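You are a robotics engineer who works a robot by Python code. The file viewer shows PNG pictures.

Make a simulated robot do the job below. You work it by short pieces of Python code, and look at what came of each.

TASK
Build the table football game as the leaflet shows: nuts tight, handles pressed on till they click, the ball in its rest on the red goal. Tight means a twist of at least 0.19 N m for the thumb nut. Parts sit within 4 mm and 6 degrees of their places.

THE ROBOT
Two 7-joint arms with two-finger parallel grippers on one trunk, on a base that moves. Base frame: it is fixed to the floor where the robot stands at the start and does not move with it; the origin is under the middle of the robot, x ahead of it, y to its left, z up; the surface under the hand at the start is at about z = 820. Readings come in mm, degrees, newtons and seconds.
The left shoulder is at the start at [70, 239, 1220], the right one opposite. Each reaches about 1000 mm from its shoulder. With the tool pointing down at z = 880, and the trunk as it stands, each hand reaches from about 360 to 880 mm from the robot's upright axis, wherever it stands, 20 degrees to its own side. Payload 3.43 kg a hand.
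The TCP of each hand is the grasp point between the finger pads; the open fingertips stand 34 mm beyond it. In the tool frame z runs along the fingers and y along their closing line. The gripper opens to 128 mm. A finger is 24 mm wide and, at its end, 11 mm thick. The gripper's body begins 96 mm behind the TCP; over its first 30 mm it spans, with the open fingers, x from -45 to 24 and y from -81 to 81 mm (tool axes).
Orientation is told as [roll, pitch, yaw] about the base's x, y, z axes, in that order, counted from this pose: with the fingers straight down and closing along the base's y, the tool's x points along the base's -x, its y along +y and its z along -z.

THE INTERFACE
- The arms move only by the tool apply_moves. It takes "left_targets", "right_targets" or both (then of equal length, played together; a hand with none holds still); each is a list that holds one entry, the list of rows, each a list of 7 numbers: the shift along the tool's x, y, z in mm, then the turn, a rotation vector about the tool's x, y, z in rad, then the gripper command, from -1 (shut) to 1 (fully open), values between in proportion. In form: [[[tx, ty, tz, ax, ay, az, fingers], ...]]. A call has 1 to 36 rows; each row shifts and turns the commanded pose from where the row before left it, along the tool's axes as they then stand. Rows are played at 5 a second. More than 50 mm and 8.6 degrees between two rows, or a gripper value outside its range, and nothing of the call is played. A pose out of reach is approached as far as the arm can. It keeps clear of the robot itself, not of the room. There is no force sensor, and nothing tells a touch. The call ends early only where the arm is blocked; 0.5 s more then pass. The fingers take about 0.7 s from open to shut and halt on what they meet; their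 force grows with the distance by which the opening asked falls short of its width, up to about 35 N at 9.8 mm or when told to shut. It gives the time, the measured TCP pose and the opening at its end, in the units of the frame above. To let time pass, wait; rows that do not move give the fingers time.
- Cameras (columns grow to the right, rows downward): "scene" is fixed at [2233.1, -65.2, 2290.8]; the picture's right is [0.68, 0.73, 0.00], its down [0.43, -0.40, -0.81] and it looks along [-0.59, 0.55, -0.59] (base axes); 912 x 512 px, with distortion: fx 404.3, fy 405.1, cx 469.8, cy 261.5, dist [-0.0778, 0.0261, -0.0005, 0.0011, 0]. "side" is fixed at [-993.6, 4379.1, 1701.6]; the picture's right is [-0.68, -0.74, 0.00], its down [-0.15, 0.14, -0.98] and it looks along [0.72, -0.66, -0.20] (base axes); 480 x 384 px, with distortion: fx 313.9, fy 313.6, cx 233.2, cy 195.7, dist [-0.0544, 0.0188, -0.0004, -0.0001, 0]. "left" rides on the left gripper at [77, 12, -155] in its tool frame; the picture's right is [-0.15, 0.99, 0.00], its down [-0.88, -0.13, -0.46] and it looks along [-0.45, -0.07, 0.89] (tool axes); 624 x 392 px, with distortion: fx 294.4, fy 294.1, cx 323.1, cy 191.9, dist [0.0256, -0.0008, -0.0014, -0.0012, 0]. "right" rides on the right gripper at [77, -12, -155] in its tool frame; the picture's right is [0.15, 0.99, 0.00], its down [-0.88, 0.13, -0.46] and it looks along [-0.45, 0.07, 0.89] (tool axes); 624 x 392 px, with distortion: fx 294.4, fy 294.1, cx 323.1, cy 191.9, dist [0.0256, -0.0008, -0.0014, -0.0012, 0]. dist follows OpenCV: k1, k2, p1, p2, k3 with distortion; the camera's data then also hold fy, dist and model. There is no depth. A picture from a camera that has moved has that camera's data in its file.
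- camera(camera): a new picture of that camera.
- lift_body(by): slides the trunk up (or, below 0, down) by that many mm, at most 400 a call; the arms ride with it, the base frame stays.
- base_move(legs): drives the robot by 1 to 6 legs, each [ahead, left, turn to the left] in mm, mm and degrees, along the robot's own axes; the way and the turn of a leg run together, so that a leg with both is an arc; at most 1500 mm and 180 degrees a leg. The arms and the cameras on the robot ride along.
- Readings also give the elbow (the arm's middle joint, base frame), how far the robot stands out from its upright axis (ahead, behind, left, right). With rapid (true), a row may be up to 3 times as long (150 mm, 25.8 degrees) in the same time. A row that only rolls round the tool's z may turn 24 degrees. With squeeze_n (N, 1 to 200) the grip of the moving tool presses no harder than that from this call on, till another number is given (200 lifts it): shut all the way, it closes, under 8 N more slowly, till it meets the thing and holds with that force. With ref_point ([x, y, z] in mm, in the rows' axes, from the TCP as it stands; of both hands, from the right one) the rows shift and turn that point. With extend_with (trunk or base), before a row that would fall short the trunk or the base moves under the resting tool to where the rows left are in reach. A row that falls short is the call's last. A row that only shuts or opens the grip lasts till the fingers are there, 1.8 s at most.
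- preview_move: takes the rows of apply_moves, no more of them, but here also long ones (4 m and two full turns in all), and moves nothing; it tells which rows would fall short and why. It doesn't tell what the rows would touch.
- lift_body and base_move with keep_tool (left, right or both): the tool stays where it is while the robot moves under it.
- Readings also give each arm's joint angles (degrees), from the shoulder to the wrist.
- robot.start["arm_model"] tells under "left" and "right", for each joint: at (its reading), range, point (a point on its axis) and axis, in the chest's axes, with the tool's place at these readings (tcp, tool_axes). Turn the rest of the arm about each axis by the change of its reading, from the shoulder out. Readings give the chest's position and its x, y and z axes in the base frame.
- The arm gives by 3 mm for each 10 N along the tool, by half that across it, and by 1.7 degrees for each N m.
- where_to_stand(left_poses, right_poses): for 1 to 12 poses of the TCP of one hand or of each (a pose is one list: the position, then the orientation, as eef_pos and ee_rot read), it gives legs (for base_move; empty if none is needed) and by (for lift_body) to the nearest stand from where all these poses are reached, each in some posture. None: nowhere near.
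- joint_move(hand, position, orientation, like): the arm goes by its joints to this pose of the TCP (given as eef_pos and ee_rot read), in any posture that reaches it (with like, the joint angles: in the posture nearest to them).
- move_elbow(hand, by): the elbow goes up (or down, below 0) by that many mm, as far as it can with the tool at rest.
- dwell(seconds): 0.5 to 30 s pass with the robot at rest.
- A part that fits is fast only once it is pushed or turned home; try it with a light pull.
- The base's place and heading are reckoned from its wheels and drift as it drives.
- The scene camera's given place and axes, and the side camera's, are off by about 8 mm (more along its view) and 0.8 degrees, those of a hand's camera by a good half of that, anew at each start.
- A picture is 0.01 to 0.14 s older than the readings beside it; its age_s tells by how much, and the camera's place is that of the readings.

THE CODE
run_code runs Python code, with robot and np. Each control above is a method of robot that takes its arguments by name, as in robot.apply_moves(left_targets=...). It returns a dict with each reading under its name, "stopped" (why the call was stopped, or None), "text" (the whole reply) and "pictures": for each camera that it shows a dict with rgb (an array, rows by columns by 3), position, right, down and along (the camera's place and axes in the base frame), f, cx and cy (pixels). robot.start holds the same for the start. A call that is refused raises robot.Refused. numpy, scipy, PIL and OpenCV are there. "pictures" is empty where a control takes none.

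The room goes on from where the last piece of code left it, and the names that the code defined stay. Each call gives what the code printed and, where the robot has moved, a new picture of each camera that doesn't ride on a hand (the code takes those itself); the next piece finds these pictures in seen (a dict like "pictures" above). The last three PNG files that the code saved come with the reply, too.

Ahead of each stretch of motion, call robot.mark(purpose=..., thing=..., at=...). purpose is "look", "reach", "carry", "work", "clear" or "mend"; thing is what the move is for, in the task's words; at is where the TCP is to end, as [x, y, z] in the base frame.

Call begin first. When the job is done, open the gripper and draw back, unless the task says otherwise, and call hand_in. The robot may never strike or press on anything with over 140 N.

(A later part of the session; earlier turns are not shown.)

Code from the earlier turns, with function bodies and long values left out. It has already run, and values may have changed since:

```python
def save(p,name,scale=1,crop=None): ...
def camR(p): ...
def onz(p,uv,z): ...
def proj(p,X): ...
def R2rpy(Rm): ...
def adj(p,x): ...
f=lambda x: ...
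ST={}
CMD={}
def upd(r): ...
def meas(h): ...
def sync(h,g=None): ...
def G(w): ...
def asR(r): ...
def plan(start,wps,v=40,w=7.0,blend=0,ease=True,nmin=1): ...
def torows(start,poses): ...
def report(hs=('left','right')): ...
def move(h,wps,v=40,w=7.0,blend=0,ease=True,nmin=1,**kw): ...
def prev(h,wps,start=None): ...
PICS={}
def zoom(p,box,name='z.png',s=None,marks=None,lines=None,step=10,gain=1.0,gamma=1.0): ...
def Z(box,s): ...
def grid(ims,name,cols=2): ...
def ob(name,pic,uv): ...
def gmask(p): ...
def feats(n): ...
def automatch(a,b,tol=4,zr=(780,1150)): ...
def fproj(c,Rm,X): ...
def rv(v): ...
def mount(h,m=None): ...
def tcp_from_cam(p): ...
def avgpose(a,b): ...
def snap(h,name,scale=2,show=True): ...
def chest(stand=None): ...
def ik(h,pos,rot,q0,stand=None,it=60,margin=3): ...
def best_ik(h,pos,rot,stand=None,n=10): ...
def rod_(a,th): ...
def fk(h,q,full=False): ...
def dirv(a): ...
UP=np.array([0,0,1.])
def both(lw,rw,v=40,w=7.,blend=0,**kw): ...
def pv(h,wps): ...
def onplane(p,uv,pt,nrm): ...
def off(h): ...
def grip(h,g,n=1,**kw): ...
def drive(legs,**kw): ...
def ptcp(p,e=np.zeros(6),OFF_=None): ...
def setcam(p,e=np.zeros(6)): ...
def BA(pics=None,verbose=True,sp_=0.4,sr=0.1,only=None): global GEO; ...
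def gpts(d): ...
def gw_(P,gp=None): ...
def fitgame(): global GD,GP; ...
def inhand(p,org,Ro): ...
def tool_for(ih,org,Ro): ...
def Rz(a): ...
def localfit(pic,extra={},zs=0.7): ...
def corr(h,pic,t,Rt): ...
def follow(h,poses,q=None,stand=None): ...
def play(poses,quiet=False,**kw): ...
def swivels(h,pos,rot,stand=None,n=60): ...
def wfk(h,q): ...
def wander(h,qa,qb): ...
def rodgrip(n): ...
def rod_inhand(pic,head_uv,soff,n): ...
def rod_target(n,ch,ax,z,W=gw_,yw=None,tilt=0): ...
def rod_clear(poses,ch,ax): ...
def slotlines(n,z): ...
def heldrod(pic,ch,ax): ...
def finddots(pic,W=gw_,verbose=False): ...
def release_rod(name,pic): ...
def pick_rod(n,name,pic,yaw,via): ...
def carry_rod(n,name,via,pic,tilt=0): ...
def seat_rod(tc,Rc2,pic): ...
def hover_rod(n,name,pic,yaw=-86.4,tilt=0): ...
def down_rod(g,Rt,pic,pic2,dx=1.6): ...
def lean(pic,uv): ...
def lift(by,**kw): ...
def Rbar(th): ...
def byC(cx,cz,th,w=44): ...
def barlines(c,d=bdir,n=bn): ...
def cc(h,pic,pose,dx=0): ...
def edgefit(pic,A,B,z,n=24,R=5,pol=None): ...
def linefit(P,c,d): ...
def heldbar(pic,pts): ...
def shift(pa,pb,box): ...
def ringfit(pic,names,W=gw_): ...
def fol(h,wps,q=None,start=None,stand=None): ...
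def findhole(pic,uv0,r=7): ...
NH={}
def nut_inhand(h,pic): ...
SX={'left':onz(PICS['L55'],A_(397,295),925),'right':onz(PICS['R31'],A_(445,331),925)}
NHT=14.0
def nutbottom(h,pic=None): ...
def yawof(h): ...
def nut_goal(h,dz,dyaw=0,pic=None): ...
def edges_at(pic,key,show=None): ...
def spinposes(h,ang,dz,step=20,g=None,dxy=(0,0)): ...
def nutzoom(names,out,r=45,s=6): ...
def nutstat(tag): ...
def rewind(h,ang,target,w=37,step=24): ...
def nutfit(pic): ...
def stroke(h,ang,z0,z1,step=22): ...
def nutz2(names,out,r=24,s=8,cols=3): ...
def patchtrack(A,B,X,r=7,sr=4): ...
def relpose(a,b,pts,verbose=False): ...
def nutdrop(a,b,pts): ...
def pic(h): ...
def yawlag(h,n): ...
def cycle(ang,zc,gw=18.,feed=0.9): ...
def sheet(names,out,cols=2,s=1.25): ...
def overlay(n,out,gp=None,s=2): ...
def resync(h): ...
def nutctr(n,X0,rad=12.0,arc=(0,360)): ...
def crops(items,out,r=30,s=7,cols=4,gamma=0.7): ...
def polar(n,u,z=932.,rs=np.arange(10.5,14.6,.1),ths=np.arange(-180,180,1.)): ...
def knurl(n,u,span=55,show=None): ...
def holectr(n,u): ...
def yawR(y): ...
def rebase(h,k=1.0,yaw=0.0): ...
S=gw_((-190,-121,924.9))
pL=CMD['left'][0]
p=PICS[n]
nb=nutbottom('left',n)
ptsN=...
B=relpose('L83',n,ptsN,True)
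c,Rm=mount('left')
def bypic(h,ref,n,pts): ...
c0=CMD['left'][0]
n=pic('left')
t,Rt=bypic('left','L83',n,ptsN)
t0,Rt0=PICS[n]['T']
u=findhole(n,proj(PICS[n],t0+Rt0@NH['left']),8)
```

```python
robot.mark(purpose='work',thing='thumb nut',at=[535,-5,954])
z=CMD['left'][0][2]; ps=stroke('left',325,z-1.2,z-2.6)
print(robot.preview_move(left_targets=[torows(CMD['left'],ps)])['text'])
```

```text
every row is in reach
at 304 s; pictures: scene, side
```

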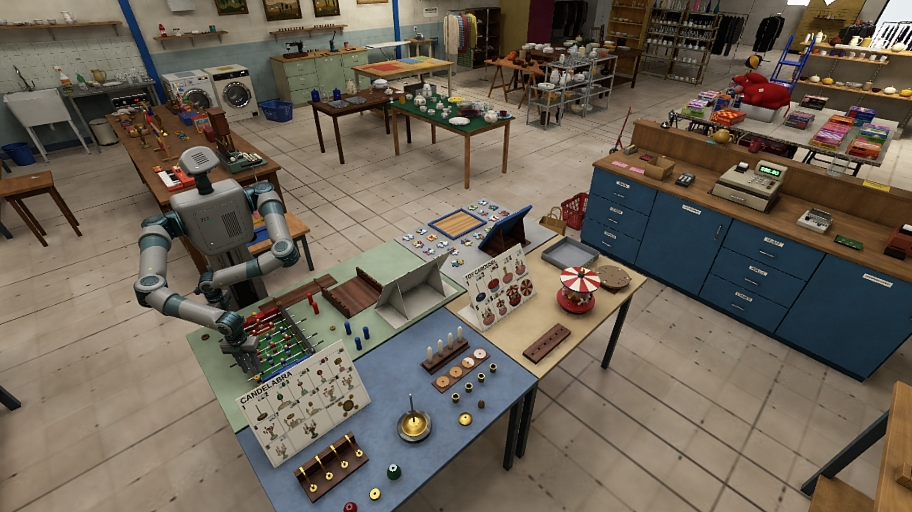

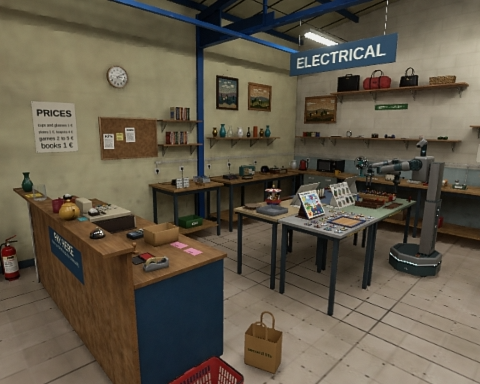

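```python
play({'left':ps},rapid=True)
n=pic('left'); print(n,nutbottom('left',n)-SX['left'],yawlag('left',n))
it=[]
for m in('L85',n):
    t0,Rt0=PICS[m]['T']; u=findhole(m,proj(PICS[m],t0+Rt0@NH['left']),8); it.append((m,u)); print(m,u,knurl(m,u)[1][0])
crops(it,'a.png',r=40,s=6); save(PICS[n],'b.png',2)
```

```text
left pos [534.8  -4.1 955.9] rot [-0.1 -0.5 80.5] w 24.6 | meas-cmd [-1.1  2.   3.2] [ 0.5 -0.2  0. ] J [  92.  -13. -116.  102.   86.  -64. -164.]
t 307.8 stopped None chest [151.2, 160.0, 1344.2]
L86 [-0.1  0.5 -4.6] -0.024050436971481015
L85 [319.8 172.7] (16, np.float64(4.28), np.float64(-9.7))
L86 [318.5 170.6] (16, np.float64(1.15), np.float64(-9.4))
at 308 s; pictures: scene, side, a.png, b.png
```

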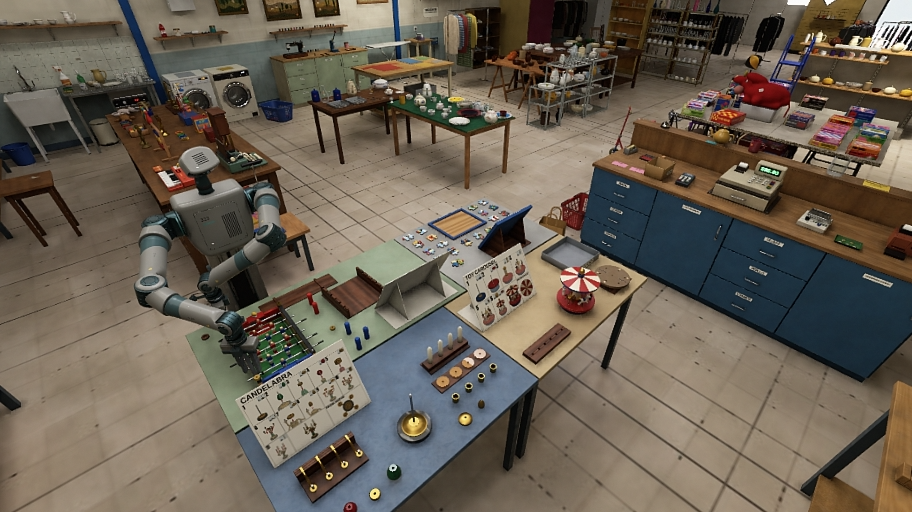

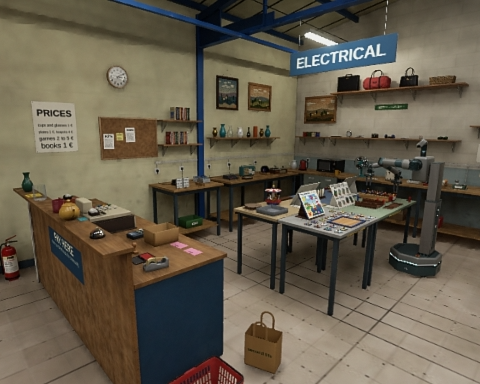

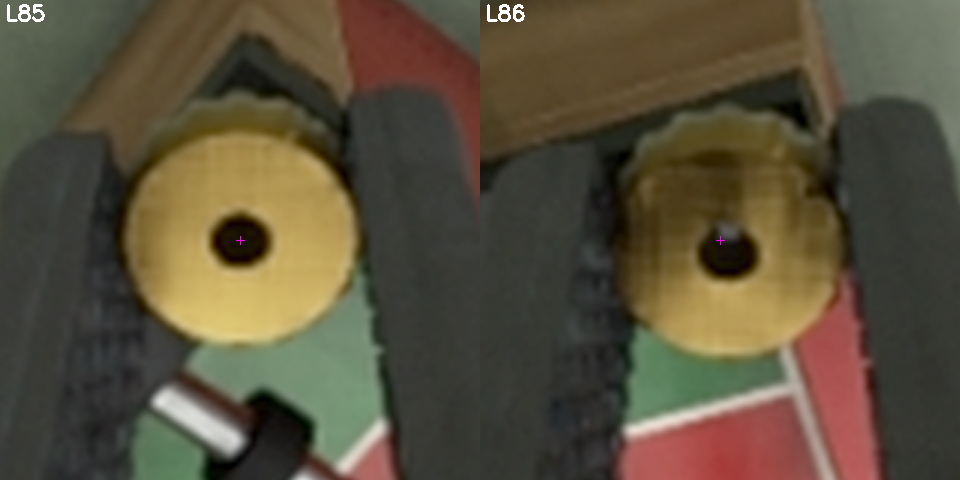

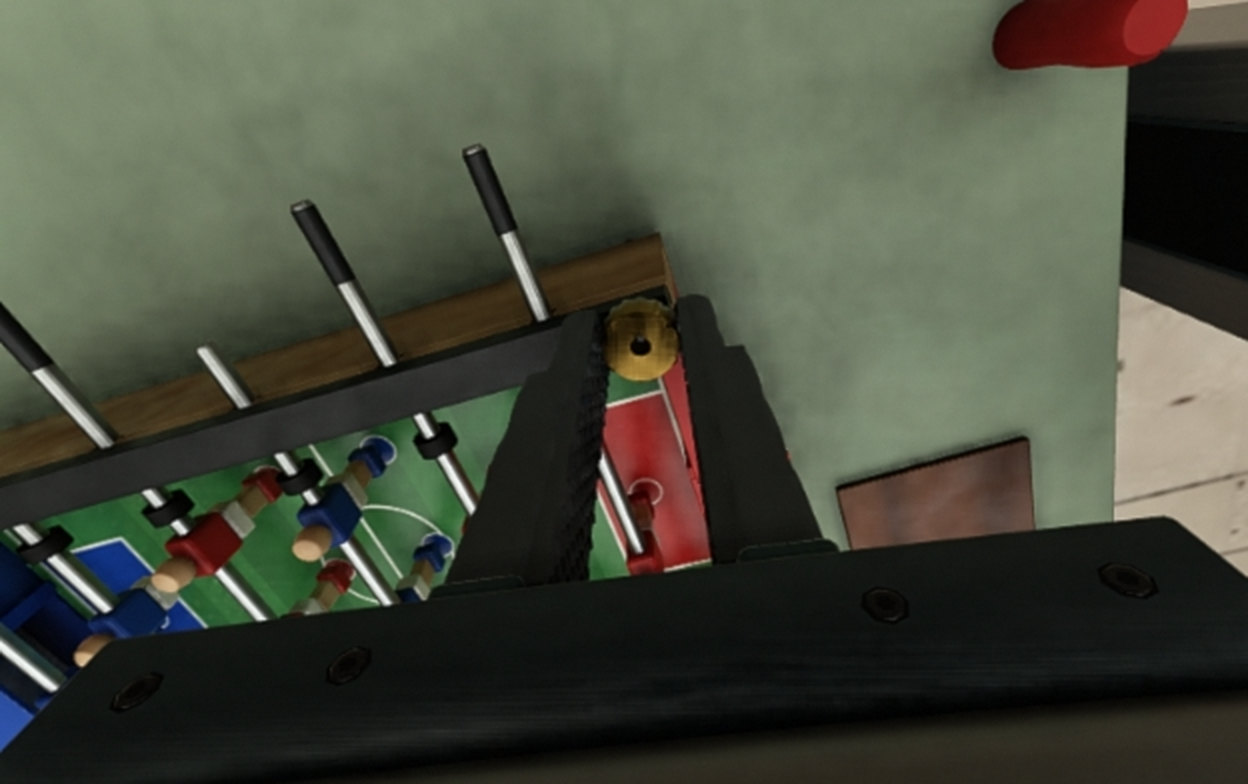

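```python
q,cur=fol('left',[([535,-5,995],yawR(95),None),([620,150,1010],yawR(200),None),([720,320,1000],yawR(330),None),([770.7,388,902],yawR(90),None),([770.7,388,856],None,None),([770.7,388,990],None,None),([918,229,990],yawR(105),None),([918,229,955],None,None)])
q,cur=fol('right',[([800,-30,1010],yawR(30),None),([650,-30,1010],yawR(110),None),([535,-6,980],yawR(190),None),([535,-6,957],None,None),(None,yawR(80),None),(None,yawR(-30),None),(None,yawR(-130),None)])
```

```text
[535.  -5. 995.] [ 0.  0. 95.] J [  96.  -11. -113.  104.   89.  -65. -151.] err 0.0 elbow [ 632.  287. 1372.]
   [ 620.  150. 1010.] [   0.    0. -160.] J [  98.   12. -116.  113.   88.  -64.  -60.] err 0.2 elbow [ 640.  454. 1393.]
   [ 720.  320. 1000.] [  0.   0. -30.] J [  98.   32. -119.  105.   90.  -64.   42.] err 0.2 elbow [ 595.  598. 1384.]
   [771. 388. 902.] [ 0.  0. 90.] J [  88.   33. -121.   90.   88.  -58.  147.] err 0.2 elbow [ 589.  610. 1317.]
   [771. 388. 856.] [ 0.  0. 90.] J [  84.   32. -122.   86.   87.  -55.  147.] err 0.0 elbow [ 592.  599. 1288.]
   [771. 388. 990.] [ 0.  0. 90.] J [  96.   36. -119.   96.   93.  -64.  147.] err 0.0 elbow [ 579.  627. 1370.]
   [918. 229. 990.] [  0.   0. 105.] J [  88.    5. -112.   46.  105.  -73.  144.] err 0.2 elbow [ 646.  408. 1319.]
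   [918. 229. 955.] [  0.   0. 105.] J [  85.    4. -113.   43.  104.  -71.  142.] err 0.1 elbow [ 644.  398. 1295.]
   [ 800.  -30. 1010.] [ 0.  0. 30.] J [  89.   33. -104.   89.   89.  -76.   27.] err 0.3 elbow [ 595. -286. 1329.]
   [ 650.  -30. 1010.] [  0.   0. 110.] J [  91.   41. -108.  120.   82.  -75.  -30.] err 0.3 elbow [ 559. -342. 1340.]
   [535.  -6. 980.] [   0.    0. -170.] J [  91.   38. -118.  137.   70.  -72.  -87.] err 0.3 elbow [ 574. -321. 1333.]
   [535.  -6. 957.] [   0.    0. -170.] J [  88.   37. -119.  136.   67.  -71.  -87.] err 0.0 elbow [ 575. -318. 1316.]
   [535.  -6. 957.] [ 0.  0. 80.] J [  76.   41. -103.  136.   66.  -82.   17.] err 0.2 elbow [ 548. -339. 1250.]
   [535.  -6. 957.] [  0.   0. -30.] J [ 63.  42. -88. 136.  64. -93. 122.] err 0.2 elbow [ 520. -344. 1189.]
   [535.  -6. 957.] [   0.    0. -130.] J [  11.   26.  -26.  138.   38. -114.  171.] err 71.5 elbow [ 319. -252.  963.]
at 308 s; pictures: none, as the robot has not moved
```

```python
robot.mark(purpose='reach',thing='thumb nut',at=[770.7,388,902])
grip('left',G(42),quiet=True); print(off('left')); rebase('left',0.8); rebase('right',0.8,-0.1)
pL=CMD['left'][0]
lw=[(pL+[0,0,38],yawR(90),None),([620,150,1010],yawR(200),None),([725,325,1005],yawR(330),None),([768,385,960],yawR(55),None),([770.7,388,902],yawR(90),None)]
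rw=[([800,-30,1012],yawR(50),None),([650,-25,1012],yawR(160),None),([535,-5.5,980],yawR(265),G(42))]
pl_=plan(CMD['left'],lw,28,16,25); pr_=plan(CMD['right'],rw,28,16,25); pr_=[list(CMD['right'])]*max(4,len(pl_)-len(pr_))+pr_; print(len(pl_),len(pr_))
play({'left':pl_,'right':pr_},rapid=True)
n=pic('left'); p=PICS[n]; u=findhole(n,proj(p,[770.7,388,834]),7); X4=onz(p,u,834); print(n,X4,p['T'][0])
m=pic('right'); p=PICS[m]; u=nutctr(m,[535,-6,936]); u=holectr(m,holectr(m,u)); X3=onz(p,u,936); print(m,X3,p['T'][0]); sheet([n,m],'a.png')
```

```text
[ 0.8  1.5 -0.6]
26 26
left pos [769.2 388.6 903.3] rot [ 0.2 -0.1 89.9] w 41.2 | meas-cmd [-1.5  0.6  1.3] [ 0.1  0.2 -0.1] J [  90.   33. -124.   91.   90.  -56.  148.]
right pos [537.   -4.9 981.1] rot [  0.2   0.1 -95. ] w 42.6 | meas-cmd [2.  0.6 1.1] [ 0.1 -0.2 -0. ] J [  93.   37. -120.  138.   69.  -70. -161.]
t 315.1 stopped None chest [152.9, 160.2, 1345.7]
L87 [769.  388.5 834. ] [768.9 387.5 903.9]
R56 [534.8  -6.  936. ] [535.5  -5.2 981. ]
at 315 s; pictures: scene, side, a.png
```

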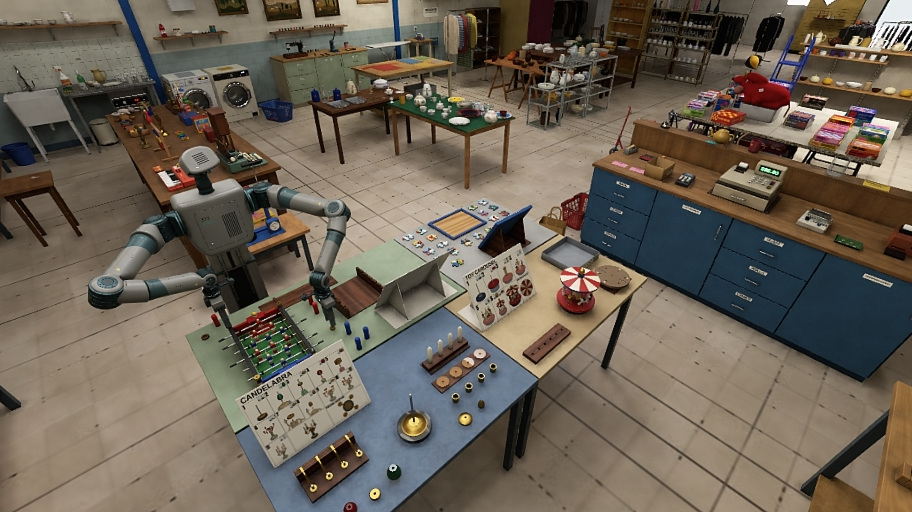

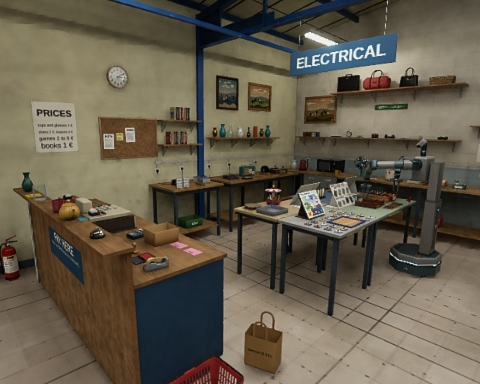

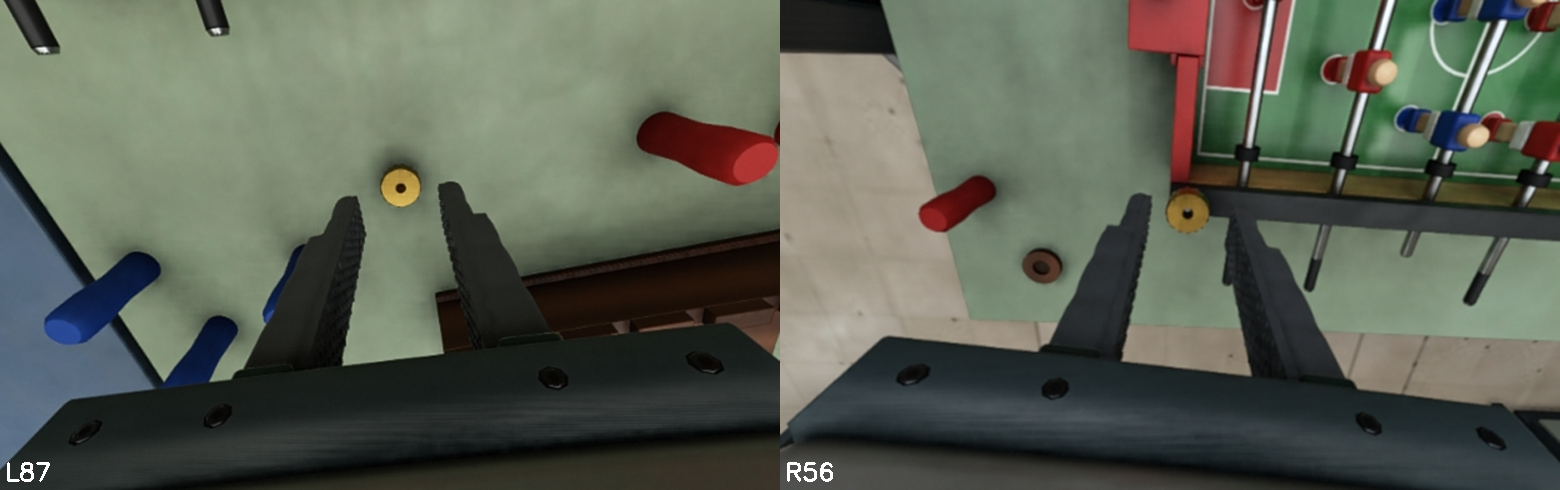

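```python
dl=np.array([769.3,388.3,856.8])-PICS['L87']['T'][0]; dr=np.array([534.9,-6.0,957.0])-PICS['R56']['T'][0]
both([(CMD['left'][0]+dl*[1,1,.5],None,G(38)),(CMD['left'][0]+dl,None,G(36))],[(CMD['right'][0]+dr,None,G(36))],v=14,blend=5)
n=pic('left'); p=PICS[n]; t0,Rt0=p['T']; u=findhole(n,proj(p,[769.3,388.3,834]),7); X=onz(p,u,834); vl=Rt0.T@(X-t0); print(n,X,t0,vl)
m=pic('right'); p=PICS[m]; t1,Rt1=p['T']; u2=holectr(m,holectr(m,nutctr(m,[535,-6,935]))); X=onz(p,u2,935); vr=Rt1.T@(X-t1); print(m,X,t1,vr,u2)
if np.abs(vl[:2]).max()<2.0 and 20<vl[2]<24.5 and np.abs(vr[:2]).max()<2:
    play({'left':[[CMD['left'][0],CMD['left'][1],-1.]],'right':[[CMD['right'][0],CMD['right'][1],G(17)]]}); n=pic('left'); nut_inhand('left',n); m=pic('right')
crops([(n,u),(m,u2)],'a.png',r=45,s=6)
```

```text
left pos [770.  387.8 854.6] rot [ 0.  -0.2 89.9] w 36.0 | meas-cmd [-1.1 -1.  -0.3] [ 0.2 -0.  -0.1] J [  86.   31. -125.   87.   88.  -53.  148.]
right pos [533.   -6.4 957. ] rot [  0.1   0.1 -94.9] w 37.0 | meas-cmd [-1.4 -0.1  1. ] [ 0.1 -0.1  0.1] J [  90.   37. -122.  137.   66.  -69. -161.]
t 317.4 stopped None chest [152.2, 161.3, 1343.2]
L88 [769.3 387.4 834. ] [769.5 387.3 855.5] [-0.1  0.2 21.5]
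R57 [533.7  -6.4 935. ] [532.9  -6.3 956.7] [-0.1  0.8 21.7] [328.5 183.2]
left pos [769.7 387.8 855.4] rot [ 0.  -0.2 89.9] w 24.7 | meas-cmd [-1.4 -1.   0.5] [ 0.2 -0.  -0.1] J [  86.   31. -125.   87.   88.  -53.  148.]
right pos [534.8  -5.9 957. ] rot [  0.1   0.1 -94.9] w 24.5 | meas-cmd [0.4 0.4 1. ] [ 0.1 -0.1  0.1] J [  90.   37. -122.  137.   66.  -69. -161.]
t 318.3 stopped None chest [152.4, 161.4, 1343.2]
left nut in hand [-1.3 -0.2 21.9] [320.4 175.8]
at 318 s; pictures: scene, side, a.png
```

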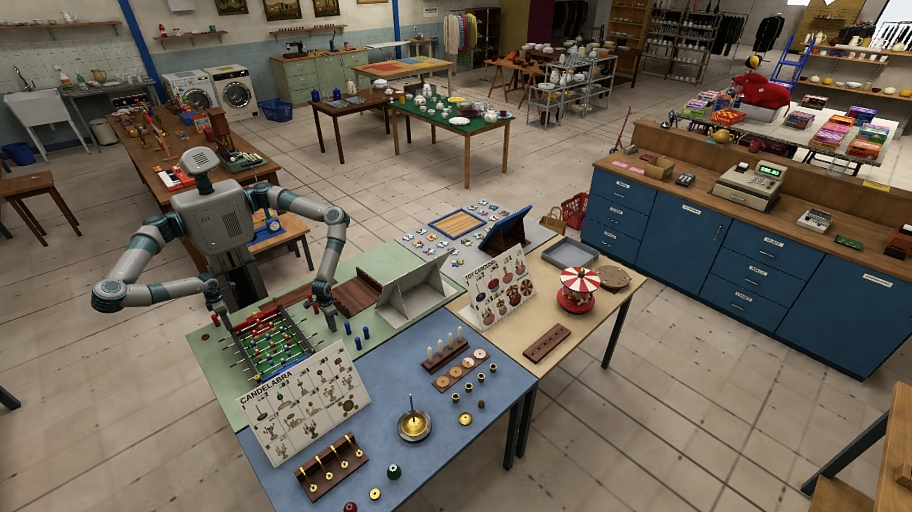

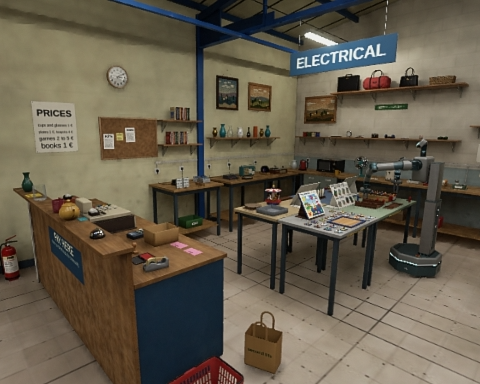

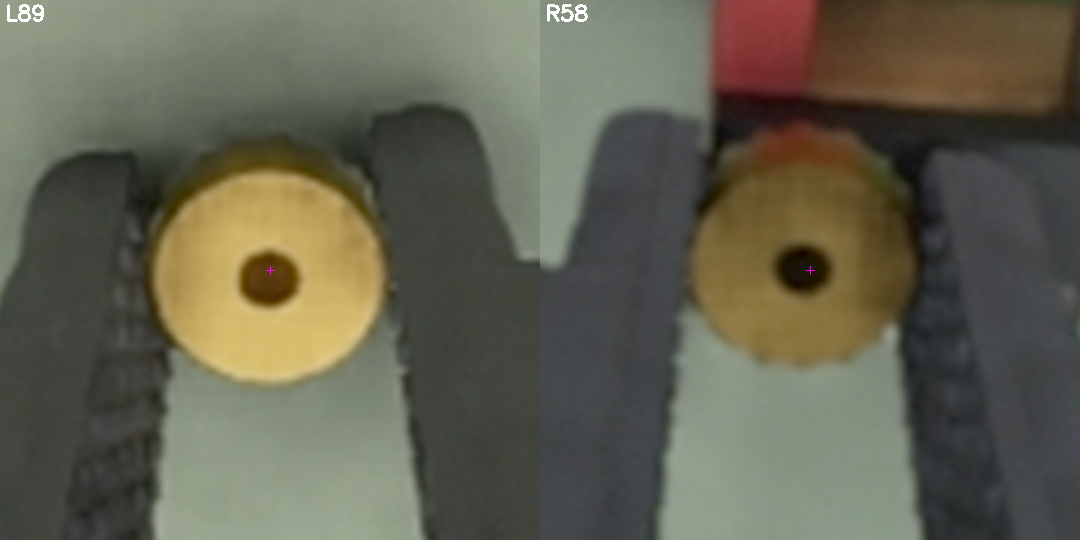

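```python
NH['left']=np.array([-1.2,-0.25,21.8]); NH['right']=np.array([-0.1,0,21.7]); rebase('left',0.7)
S=gw_((190,121,924.9)); print(S)
robot.mark(purpose='carry',thing='thumb nut',at=[918,230,957])
pL=CMD['left'][0]
lw=[(pL+[0,-3,80],None,None),([800,350,1000],yawR(98),None),([895,268,1000],yawR(112),None),(S+[-6,15,0]+UP*(35.8+16),yawR(118),None,20)]
pl_=plan(CMD['left'],lw,28,8,30); z=CMD['right'][0][2]; pr_=stroke('right',325,z-0.3,z-1.2)
print(len(pl_),len(pr_)); pl2=pl_+[pl_[-1]]*(len(pr_)-len(pl_)); pr2=pr_+[pr_[-1]]*(len(pl_)-len(pr_))
t=robot.preview_move(left_targets=[torows(CMD['left'],pl2)],right_targets=[torows(CMD['right'],pr2)])['text']; print(t)
if 'every row is in reach' in t and 'short' not in t:
    play({'left':pl_,'right':pr_},rapid=True)
    n=pic('left'); m=pic('right'); p=PICS[n]; save(p,'a.png',2); t1,Rt1=PICS[m]['T']; u2=holectr(m,holectr(m,nutctr(m,t1+Rt1@NH['right']))); crops([(n,proj(p,S)),(m,u2)],'b.png',r=30,s=10)
    print(n,proj(p,S),p['T'][0],m,u2,t1,yawlag('right',m))
```

```text
[918.  229.9 924.9]
14 15
every row is in reach
left pos [913.1 243.7 976.8] rot [ -0.1  -0.2 117.7] w 24.7 | meas-cmd [ 1.1 -1.2  0.1] [ 0.2  0.  -0.3] J [  89.    7. -116.   50.  107.  -69.  158.]
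right pos [534.7  -6.9 955.3] rot [  0.1  -0.2 -60. ] w 24.5 | meas-cmd [ 0.4 -0.5  0.5] [-0.1 -0.2  0. ] J [  51.   41.  -74.  136.   61. -102.  148.]
t 321.8 stopped None chest [151.7, 160.2, 1348.1]
L90 [319.4 138.9] [913.  242.2 977.3] R59 [327.3 182.9] [534.   -7.2 955.4] -0.0635721042809153
at 322 s; pictures: scene, side, a.png, b.png
```

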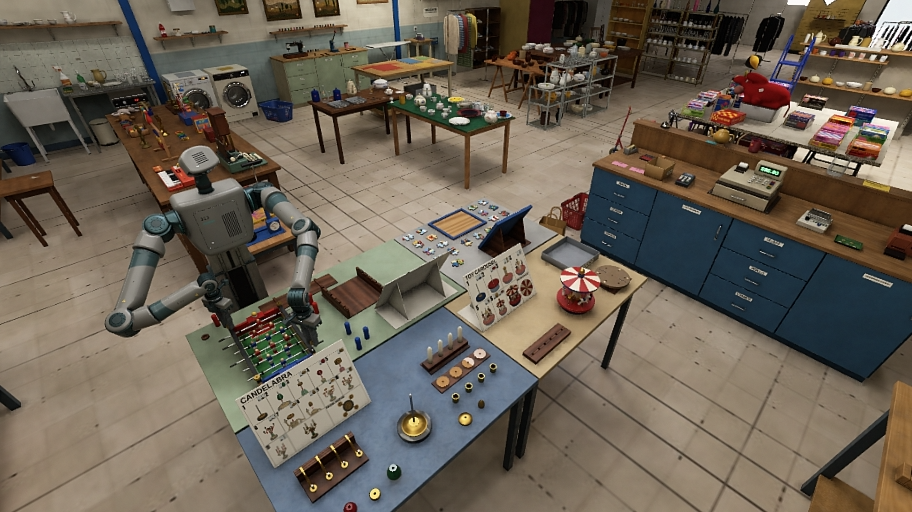

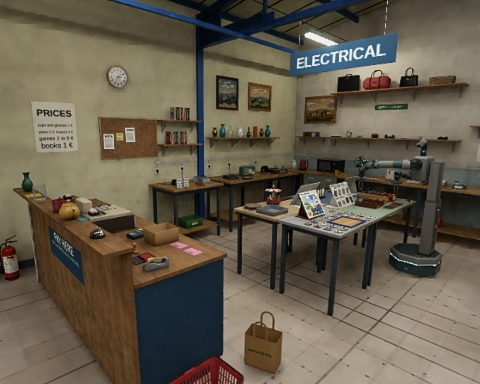

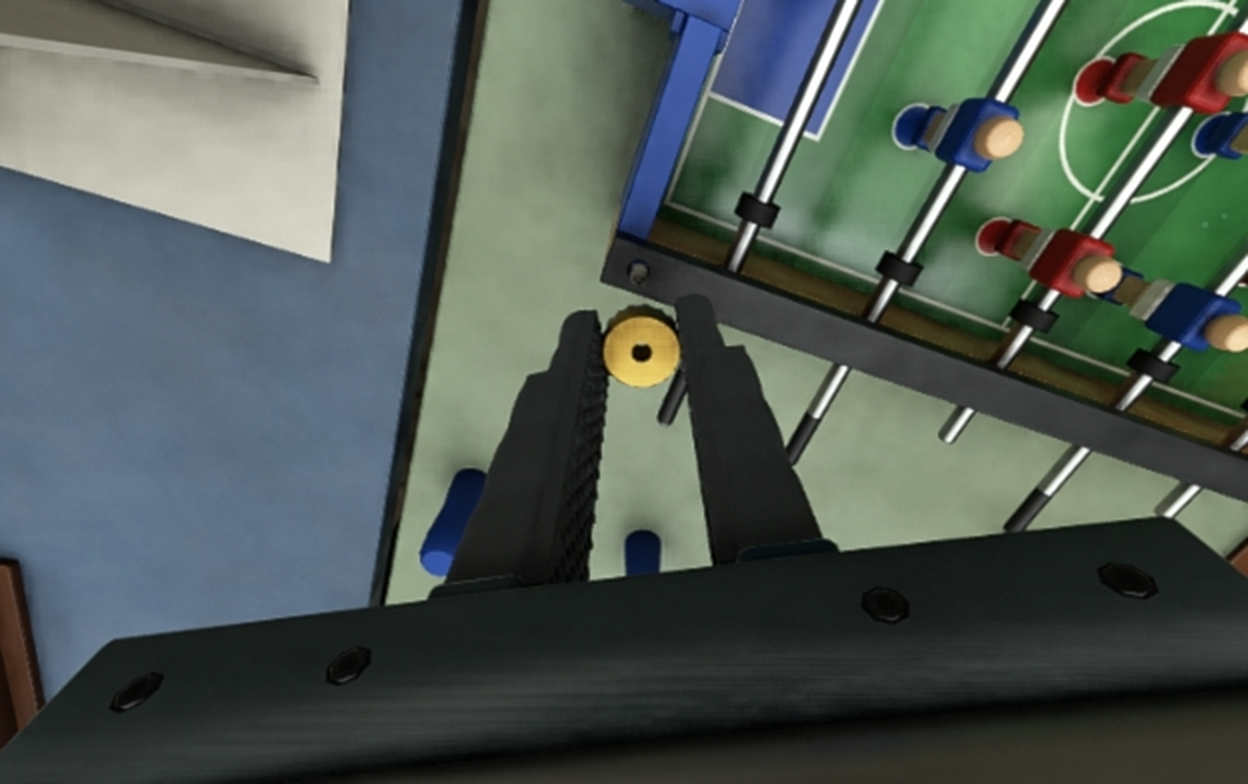

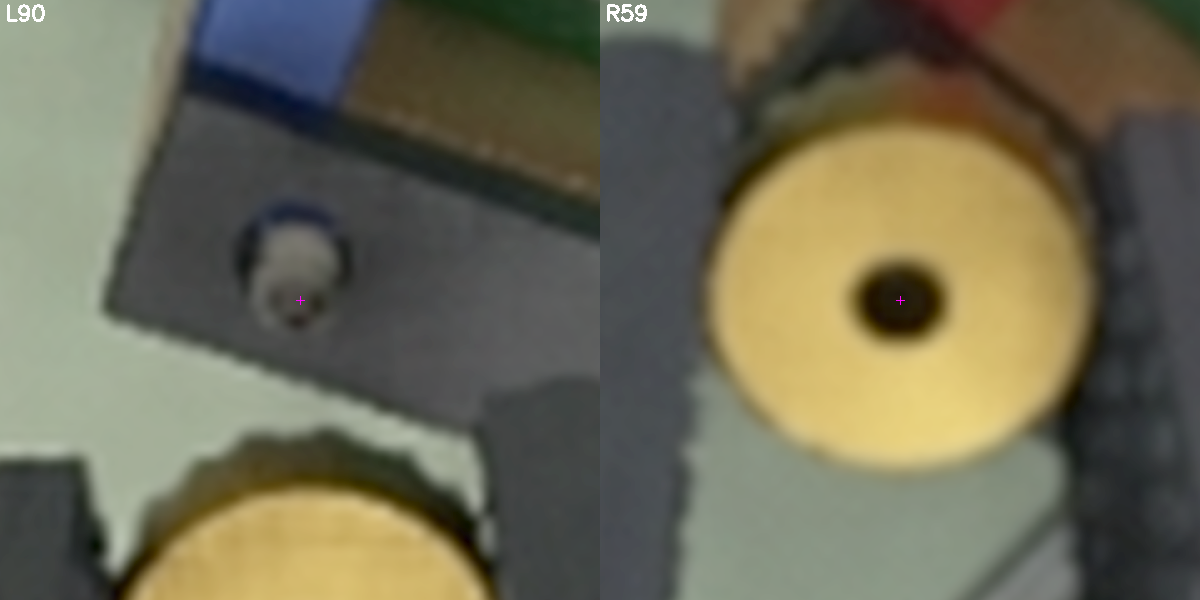

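```python
TURN={'right':650,'left':0}
SX['left']=onz(PICS['L90'],np.array([319.0,139.1]),924.9); print(SX['left'])
t,Rt=nut_goal('left',4.0,pic='L90'); move('left',[(t,Rt,None)],v=8)
ptsF=[((818,138),848),((712,95),848),((668,205),848),((1098,198),848),((1230,8),848),((757,210),901),((900,268),901),((1035,317),901),((1152,365),901),((948,437),901),((1015,525),901),((603,278),913),((620,235),913),((735,270),913),((876,320),913),((725,30),905),((1000,138),932),((1098,275),932),((328,260),822),((315,80),822)]
n=pic('left'); t,Rt=bypic('left','L90',n,ptsF); print(n,nutbottom('left',n)-SX['left'],'by picture',t+Rt@(NH['left']+[0,0,NHT])-SX['left'])
```

```text
[918.2 230.1 924.9]
left pos [917.5 230.3 963.6] rot [  0.   -0.2 117.7] w 24.7 | meas-cmd [-0.  -1.1 -0.5] [ 0.2  0.1 -0.3] J [  87.    4. -116.   45.  106.  -70.  156.]
t 323.4 stopped None chest [151.9, 160.2, 1348.0]
L91 [-1.   0.4  3.4] by picture [-0.3  0.9  4.1]
at 323 s; pictures: scene, side
```

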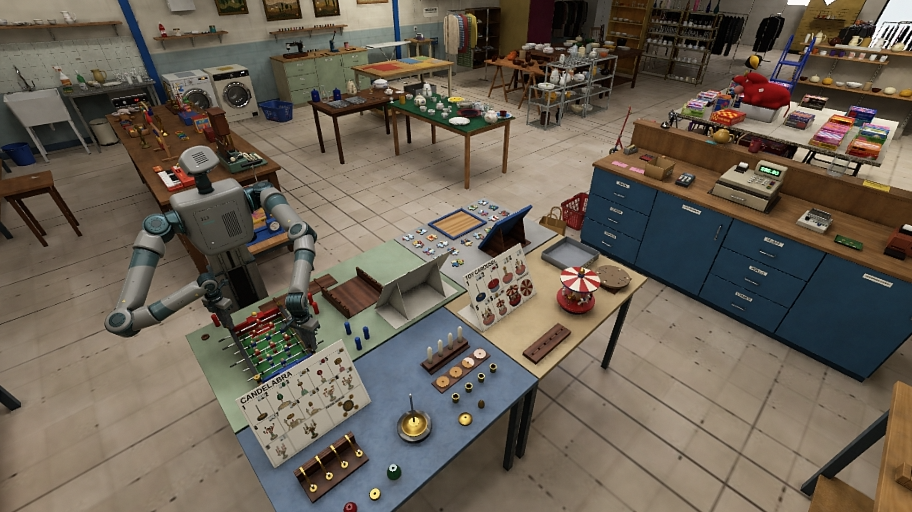

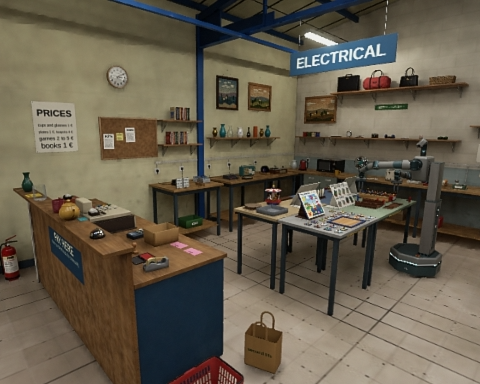

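```python
c0=CMD['left'][0]
move('left',[(c0+[0.4,-0.7,-2.0],None,None),(c0+[0.4,-0.7,-8.2],None,None)],v=2.5,ease=False)
n=pic('left'); t,Rt=bypic('left','L90',n,ptsF); print(n,nutbottom('left',n)-SX['left'],'by picture',t+Rt@(NH['left']+[0,0,NHT])-SX['left'])
t0,Rt0=PICS[n]['T']; u=findhole(n,proj(PICS[n],t0+Rt0@NH['left']),8); print(u); crops([(n,u)],'a.png',r=45,s=6)
```

```text
left pos [918.4 229.7 956.5] rot [  0.   -0.2 117.7] w 24.7 | meas-cmd [ 0.5 -1.   0.6] [ 0.2  0.1 -0.3] J [  86.    4. -116.   45.  106.  -69.  156.]
t 324.6 stopped None chest [151.9, 160.7, 1346.8]
L92 [-0.5  0.6 -3.7] by picture [-0.1  0.7 -3.8]
[320.4 175.6]
at 325 s; pictures: scene, side, a.png
```

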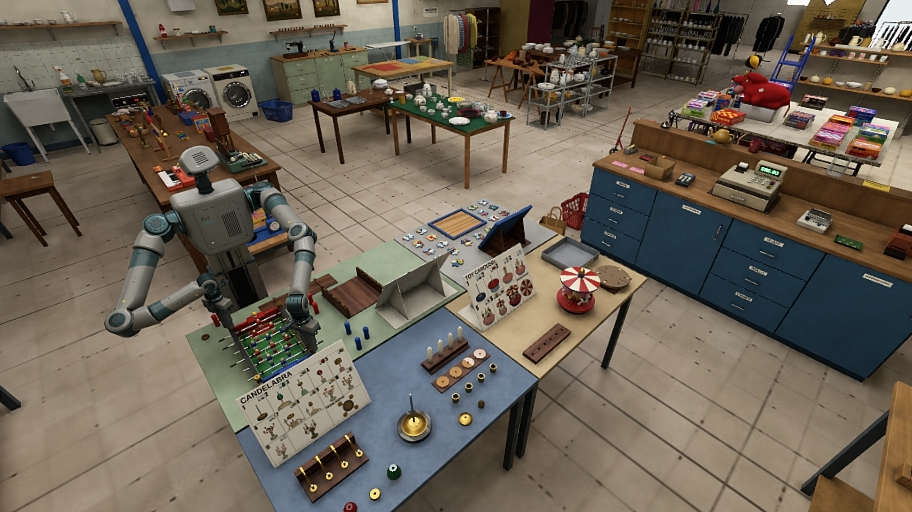

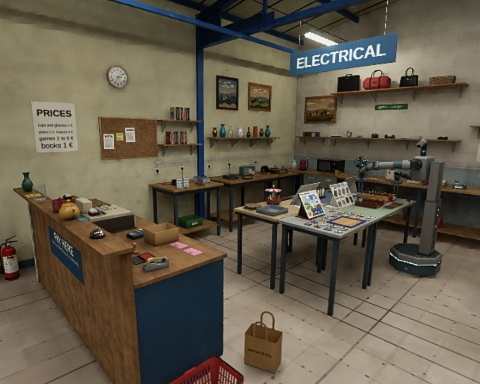

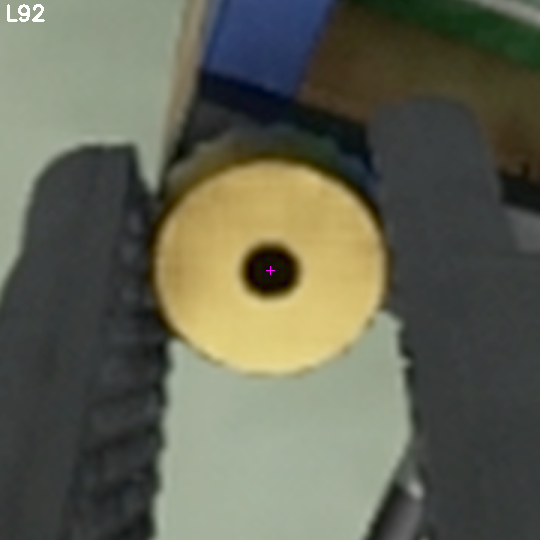

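```python
robot.mark(purpose='work',thing='thumb nuts',at=[918,230,955])
def nutin(h,n,ztop):
    t0,Rt0=PICS[n]['T']; u=holectr(n,holectr(n,nutctr(n,[t0[0],t0[1],ztop]))); X=onz(PICS[n],u,ztop); return u,X,Rt0.T@(X-t0)
def ztop(h): return 935.6-TURN[h]/360.
FIX={'left':np.zeros(3),'right':np.zeros(3)}
def half(turn,back,ang,bang,first=False,zt=956.0,step=22):
    """`turn` hand grips and strokes while `back` hand opens and winds back"""
    ps={}
    if back:
        tgt=CMD[back][0]+FIX[back]; ps[back]=rewind(back,bang,tgt,w=38,step=bang/np.ceil(max(ang/step,bang/24)))
    if turn:
        z=CMD[turn][0][2]; CMD[turn][2]=g=-1.0 if first else G(15)
        ps[turn]=[[CMD[turn][0],CMD[turn][1],g]]+stroke(turn,ang,z-(1.2 if first else 0.2),z-(2.4 if first else 0.2+ang/360),step)
    play(ps,rapid=True,quiet=True)
    it=[]
    if turn: TURN[turn]+=ang
    for h in ps:
        n=pic(h); u,X,v=nutin(h,n,ztop(h)); t0=PICS[n]['T'][0]; it.append((n,u))
        print(h,n,'turned' if h==turn else 'open  ',TURN[h],'tcp',t0.round(1),'off',(t0-CMD[h][0]).round(1),'nut in hand',v.round(1),'lag %.2f'%yawlag(h,n),'w',ST[h+'_grip_width'],'J7',round(ST[h+'_joint angles'][6]),'knurl',knurl(n,u)[1][0][1:])
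        if h==back:
            NH[h]=np.array([v[0],0,v[2]]); 
            if np.abs(v[:2]).max()>2.2 or t0[2]<953.5: raise RuntimeError('off centre')
        else:
            FIX[h]=np.r_[(X-t0)[:2]+0.5*(t0-CMD[h][0])[:2]*0,np.clip(zt-t0[2],-1,3)+1.0]
            if abs(v[0]-NH[h][0])>1.6 or abs(ST[h+'_grip_width']-24.6)>0.8: raise RuntimeError('nut moved in hand')
    return it
FIX['right']=np.array([0,0,1.2])
it=half('left','right',322,325,first=True)
crops(it,'a.png',r=40,s=6)
```

```text
right R60 open   650 tcp [533.7  -6.6 955.3] off [-0.7 -0.2 -0.6] nut in hand [ 0.7 -0.1 21.6] lag 0.05 w 38.7 J7 -161 knurl (np.float64(4.89), np.float64(-2.2))
left L93 turned 322 tcp [918.1 228.3 955.8] off [-0.5 -2.9  2.2] nut in hand [-0.9 -0.2 21.1] lag -0.24 w 24.7 J7 -165 knurl (np.float64(3.06), np.float64(8.3))
at 329 s; pictures: scene, side, a.png
```

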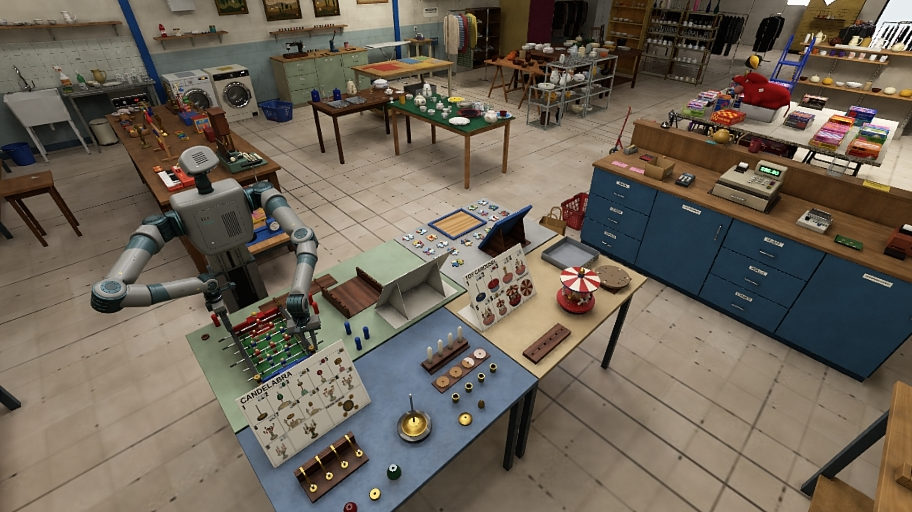

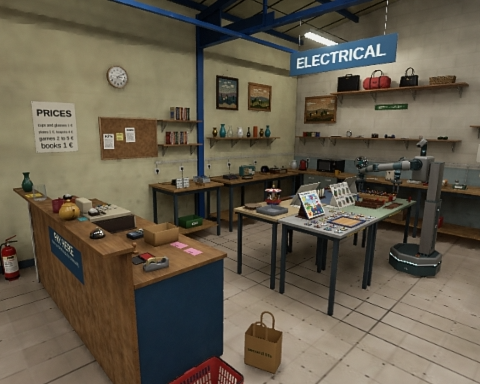

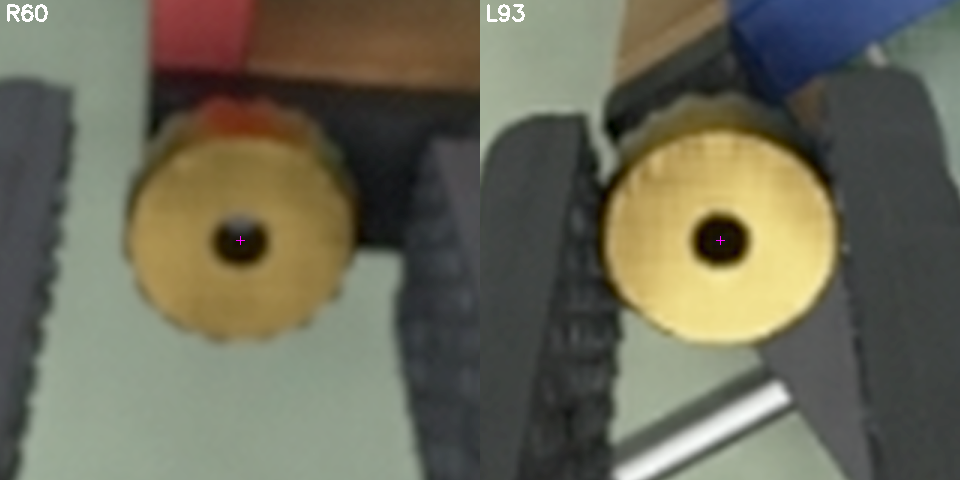

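```python
def setfix(h,n,zt=956.0):
    u,X,v=nutin(h,n,ztop(h)); t0=PICS[n]['T'][0]; o_=t0-CMD[h][0]
    FIX[h]=np.r_[(X-t0)[:2]+0.5*o_[:2],np.clip(zt-t0[2]+0.6*o_[2]+1.0,-1,4)]
setfix('left','L93'); print(FIX)
its=[]
for turn,back,ang,bang in (('right','left',325,322),('left','right',322,325),('right','left',325,322),('left','right',322,325)):
    it=half(turn,back,ang,bang); its+=it; setfix(turn,it[-1][0],zt=955.5)
crops(its,'a.png',r=28,s=7)
```

```text
{'left': array([-1. , -0.8,  2.6]), 'right': array([0. , 0. , 1.2])}
left L94 open   322 tcp [917.1 228.9 956.9] off [-0.5 -1.4  0.8] nut in hand [-1.1 -1.4 22.2] lag 0.02 w 38.4 J7 157 knurl (np.float64(4.98), np.float64(-1.0))
right R61 turned 975 tcp [535.2  -7.3 955.2] off [ 0.4 -1.1  0.4] nut in hand [ 0.5  0.  22.3] lag -0.07 w 24.4 J7 148 knurl (np.float64(2.23), np.float64(-3.4))
right R62 open   975 tcp [534.5  -7.7 955.5] off [-0.3 -1.3 -0.8] nut in hand [ 1.  -0.6 22.6] lag 0.17 w 37.8 J7 -162 knurl (np.float64(3.73), np.float64(8.6))
left L95 turned 644 tcp [917.7 229.  956.5] off [-0.3 -1.9  1.5] nut in hand [-0.6 -0.2 22.6] lag -0.31 w 24.4 J7 -165 knurl (np.float64(0.61), np.float64(4.5))
left L96 open   644 tcp [916.6 228.5 955.7] off [-0.7 -1.8 -0.2] nut in hand [-1.1 -1.3 21.9] lag -0.37 w 38.4 J7 156 knurl (np.float64(4.7), np.float64(-8.9))
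right R63 turned 1300 tcp [534.9  -8.3 954.9] off [-0.5 -2.  -0.3] nut in hand [ 1.1  0.  22.9] lag -0.37 w 24.8 J7 148 knurl (np.float64(3.81), np.float64(6.8))
right R64 open   1300 tcp [534.3  -7.4 954.7] off [-0.3 -1.2 -1.9] nut in hand [ 0.4 -1.  22.7] lag 0.19 w 37.8 J7 -162 knurl (np.float64(4.57), np.float64(-3.2))
left L97 turned 966 tcp [918.  228.4 954.7] off [ 0.2 -2.5 -0.1] nut in hand [-0.9 -0.1 21.8] lag -0.69 w 24.7 J7 -165 knurl (np.float64(3.03), np.float64(8.2))
at 345 s; pictures: scene, side, a.png
```

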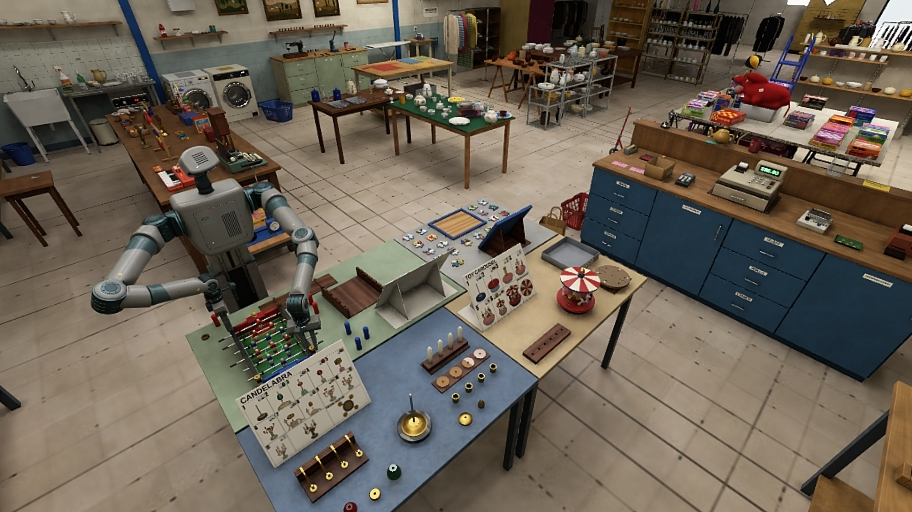

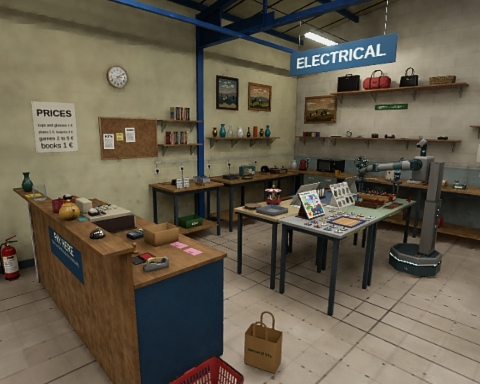

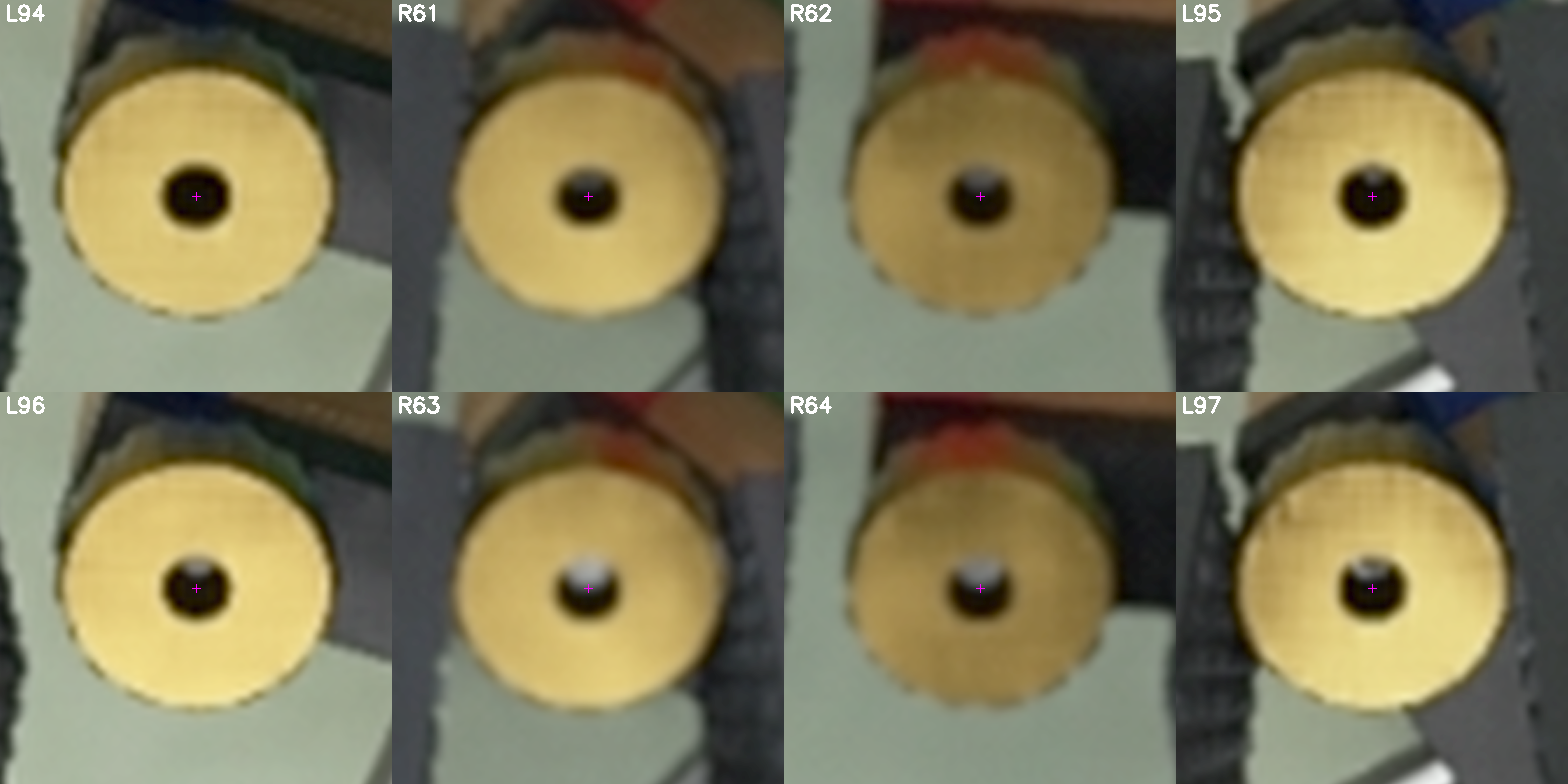

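```python
def creep(h,maxang,base,stepang=56.25):
    grip(h,-1.0,quiet=True); n=pic(h); u,X,v=nutin(h,n,ztop(h)); ph=knurl(n,u)[1][0][2]; v0=v.copy(); NH[h]=np.array([v[0],0,v[2]]); it=[(n,u)]; done=0
    print(n,'start phase',ph,v.round(1),'off',off(h).round(1))
    while done+stepang<=maxang:
        play({h:spinposes(h,stepang,stepang/360*0.8,step=11.5)},rapid=True,quiet=True); done+=stepang; TURN[h]+=stepang
        n=pic(h); u,X,v=nutin(h,n,ztop(h)); k=knurl(n,u)[1][0]; dp=(k[2]-ph+11.25)%22.5-11.25; lag=yawlag(h,n); it.append((n,u))
        print(n,TURN[h],'lag %.2f'%lag,'phase shift %.1f amp %.1f'%(dp,k[1]),'in hand',v.round(1),'tcp',PICS[n]['T'][0].round(1),'w',ST[h+'_grip_width'])
        if lag-base>0.4 or (abs(dp)>4.5 and k[1]>2) or abs(v[0]-v0[0])>1.3: break
    return it
it=creep('right',320,-0.25); crops(it,'a.png',r=28,s=7)
```

```text
R65 start phase -3.2 [ 0.9 -0.2 22.4] off [-0.4 -1.3 -1.2]
R66 1356.25 lag 0.06 phase shift -0.9 amp 3.0 in hand [ 0.6  0.  22.7] tcp [533.8  -7.2 954.6] w 24.3
R67 1412.5 lag -0.08 phase shift 1.5 amp 2.3 in hand [ 0.8 -0.2 22.8] tcp [533.4  -5.2 954.5] w 24.3
R68 1468.75 lag 0.34 phase shift 2.6 amp 2.7 in hand [ 0.9 -0.  23. ] tcp [533.9  -4.4 954.5] w 24.6
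at 351 s; pictures: scene, side, a.png
```

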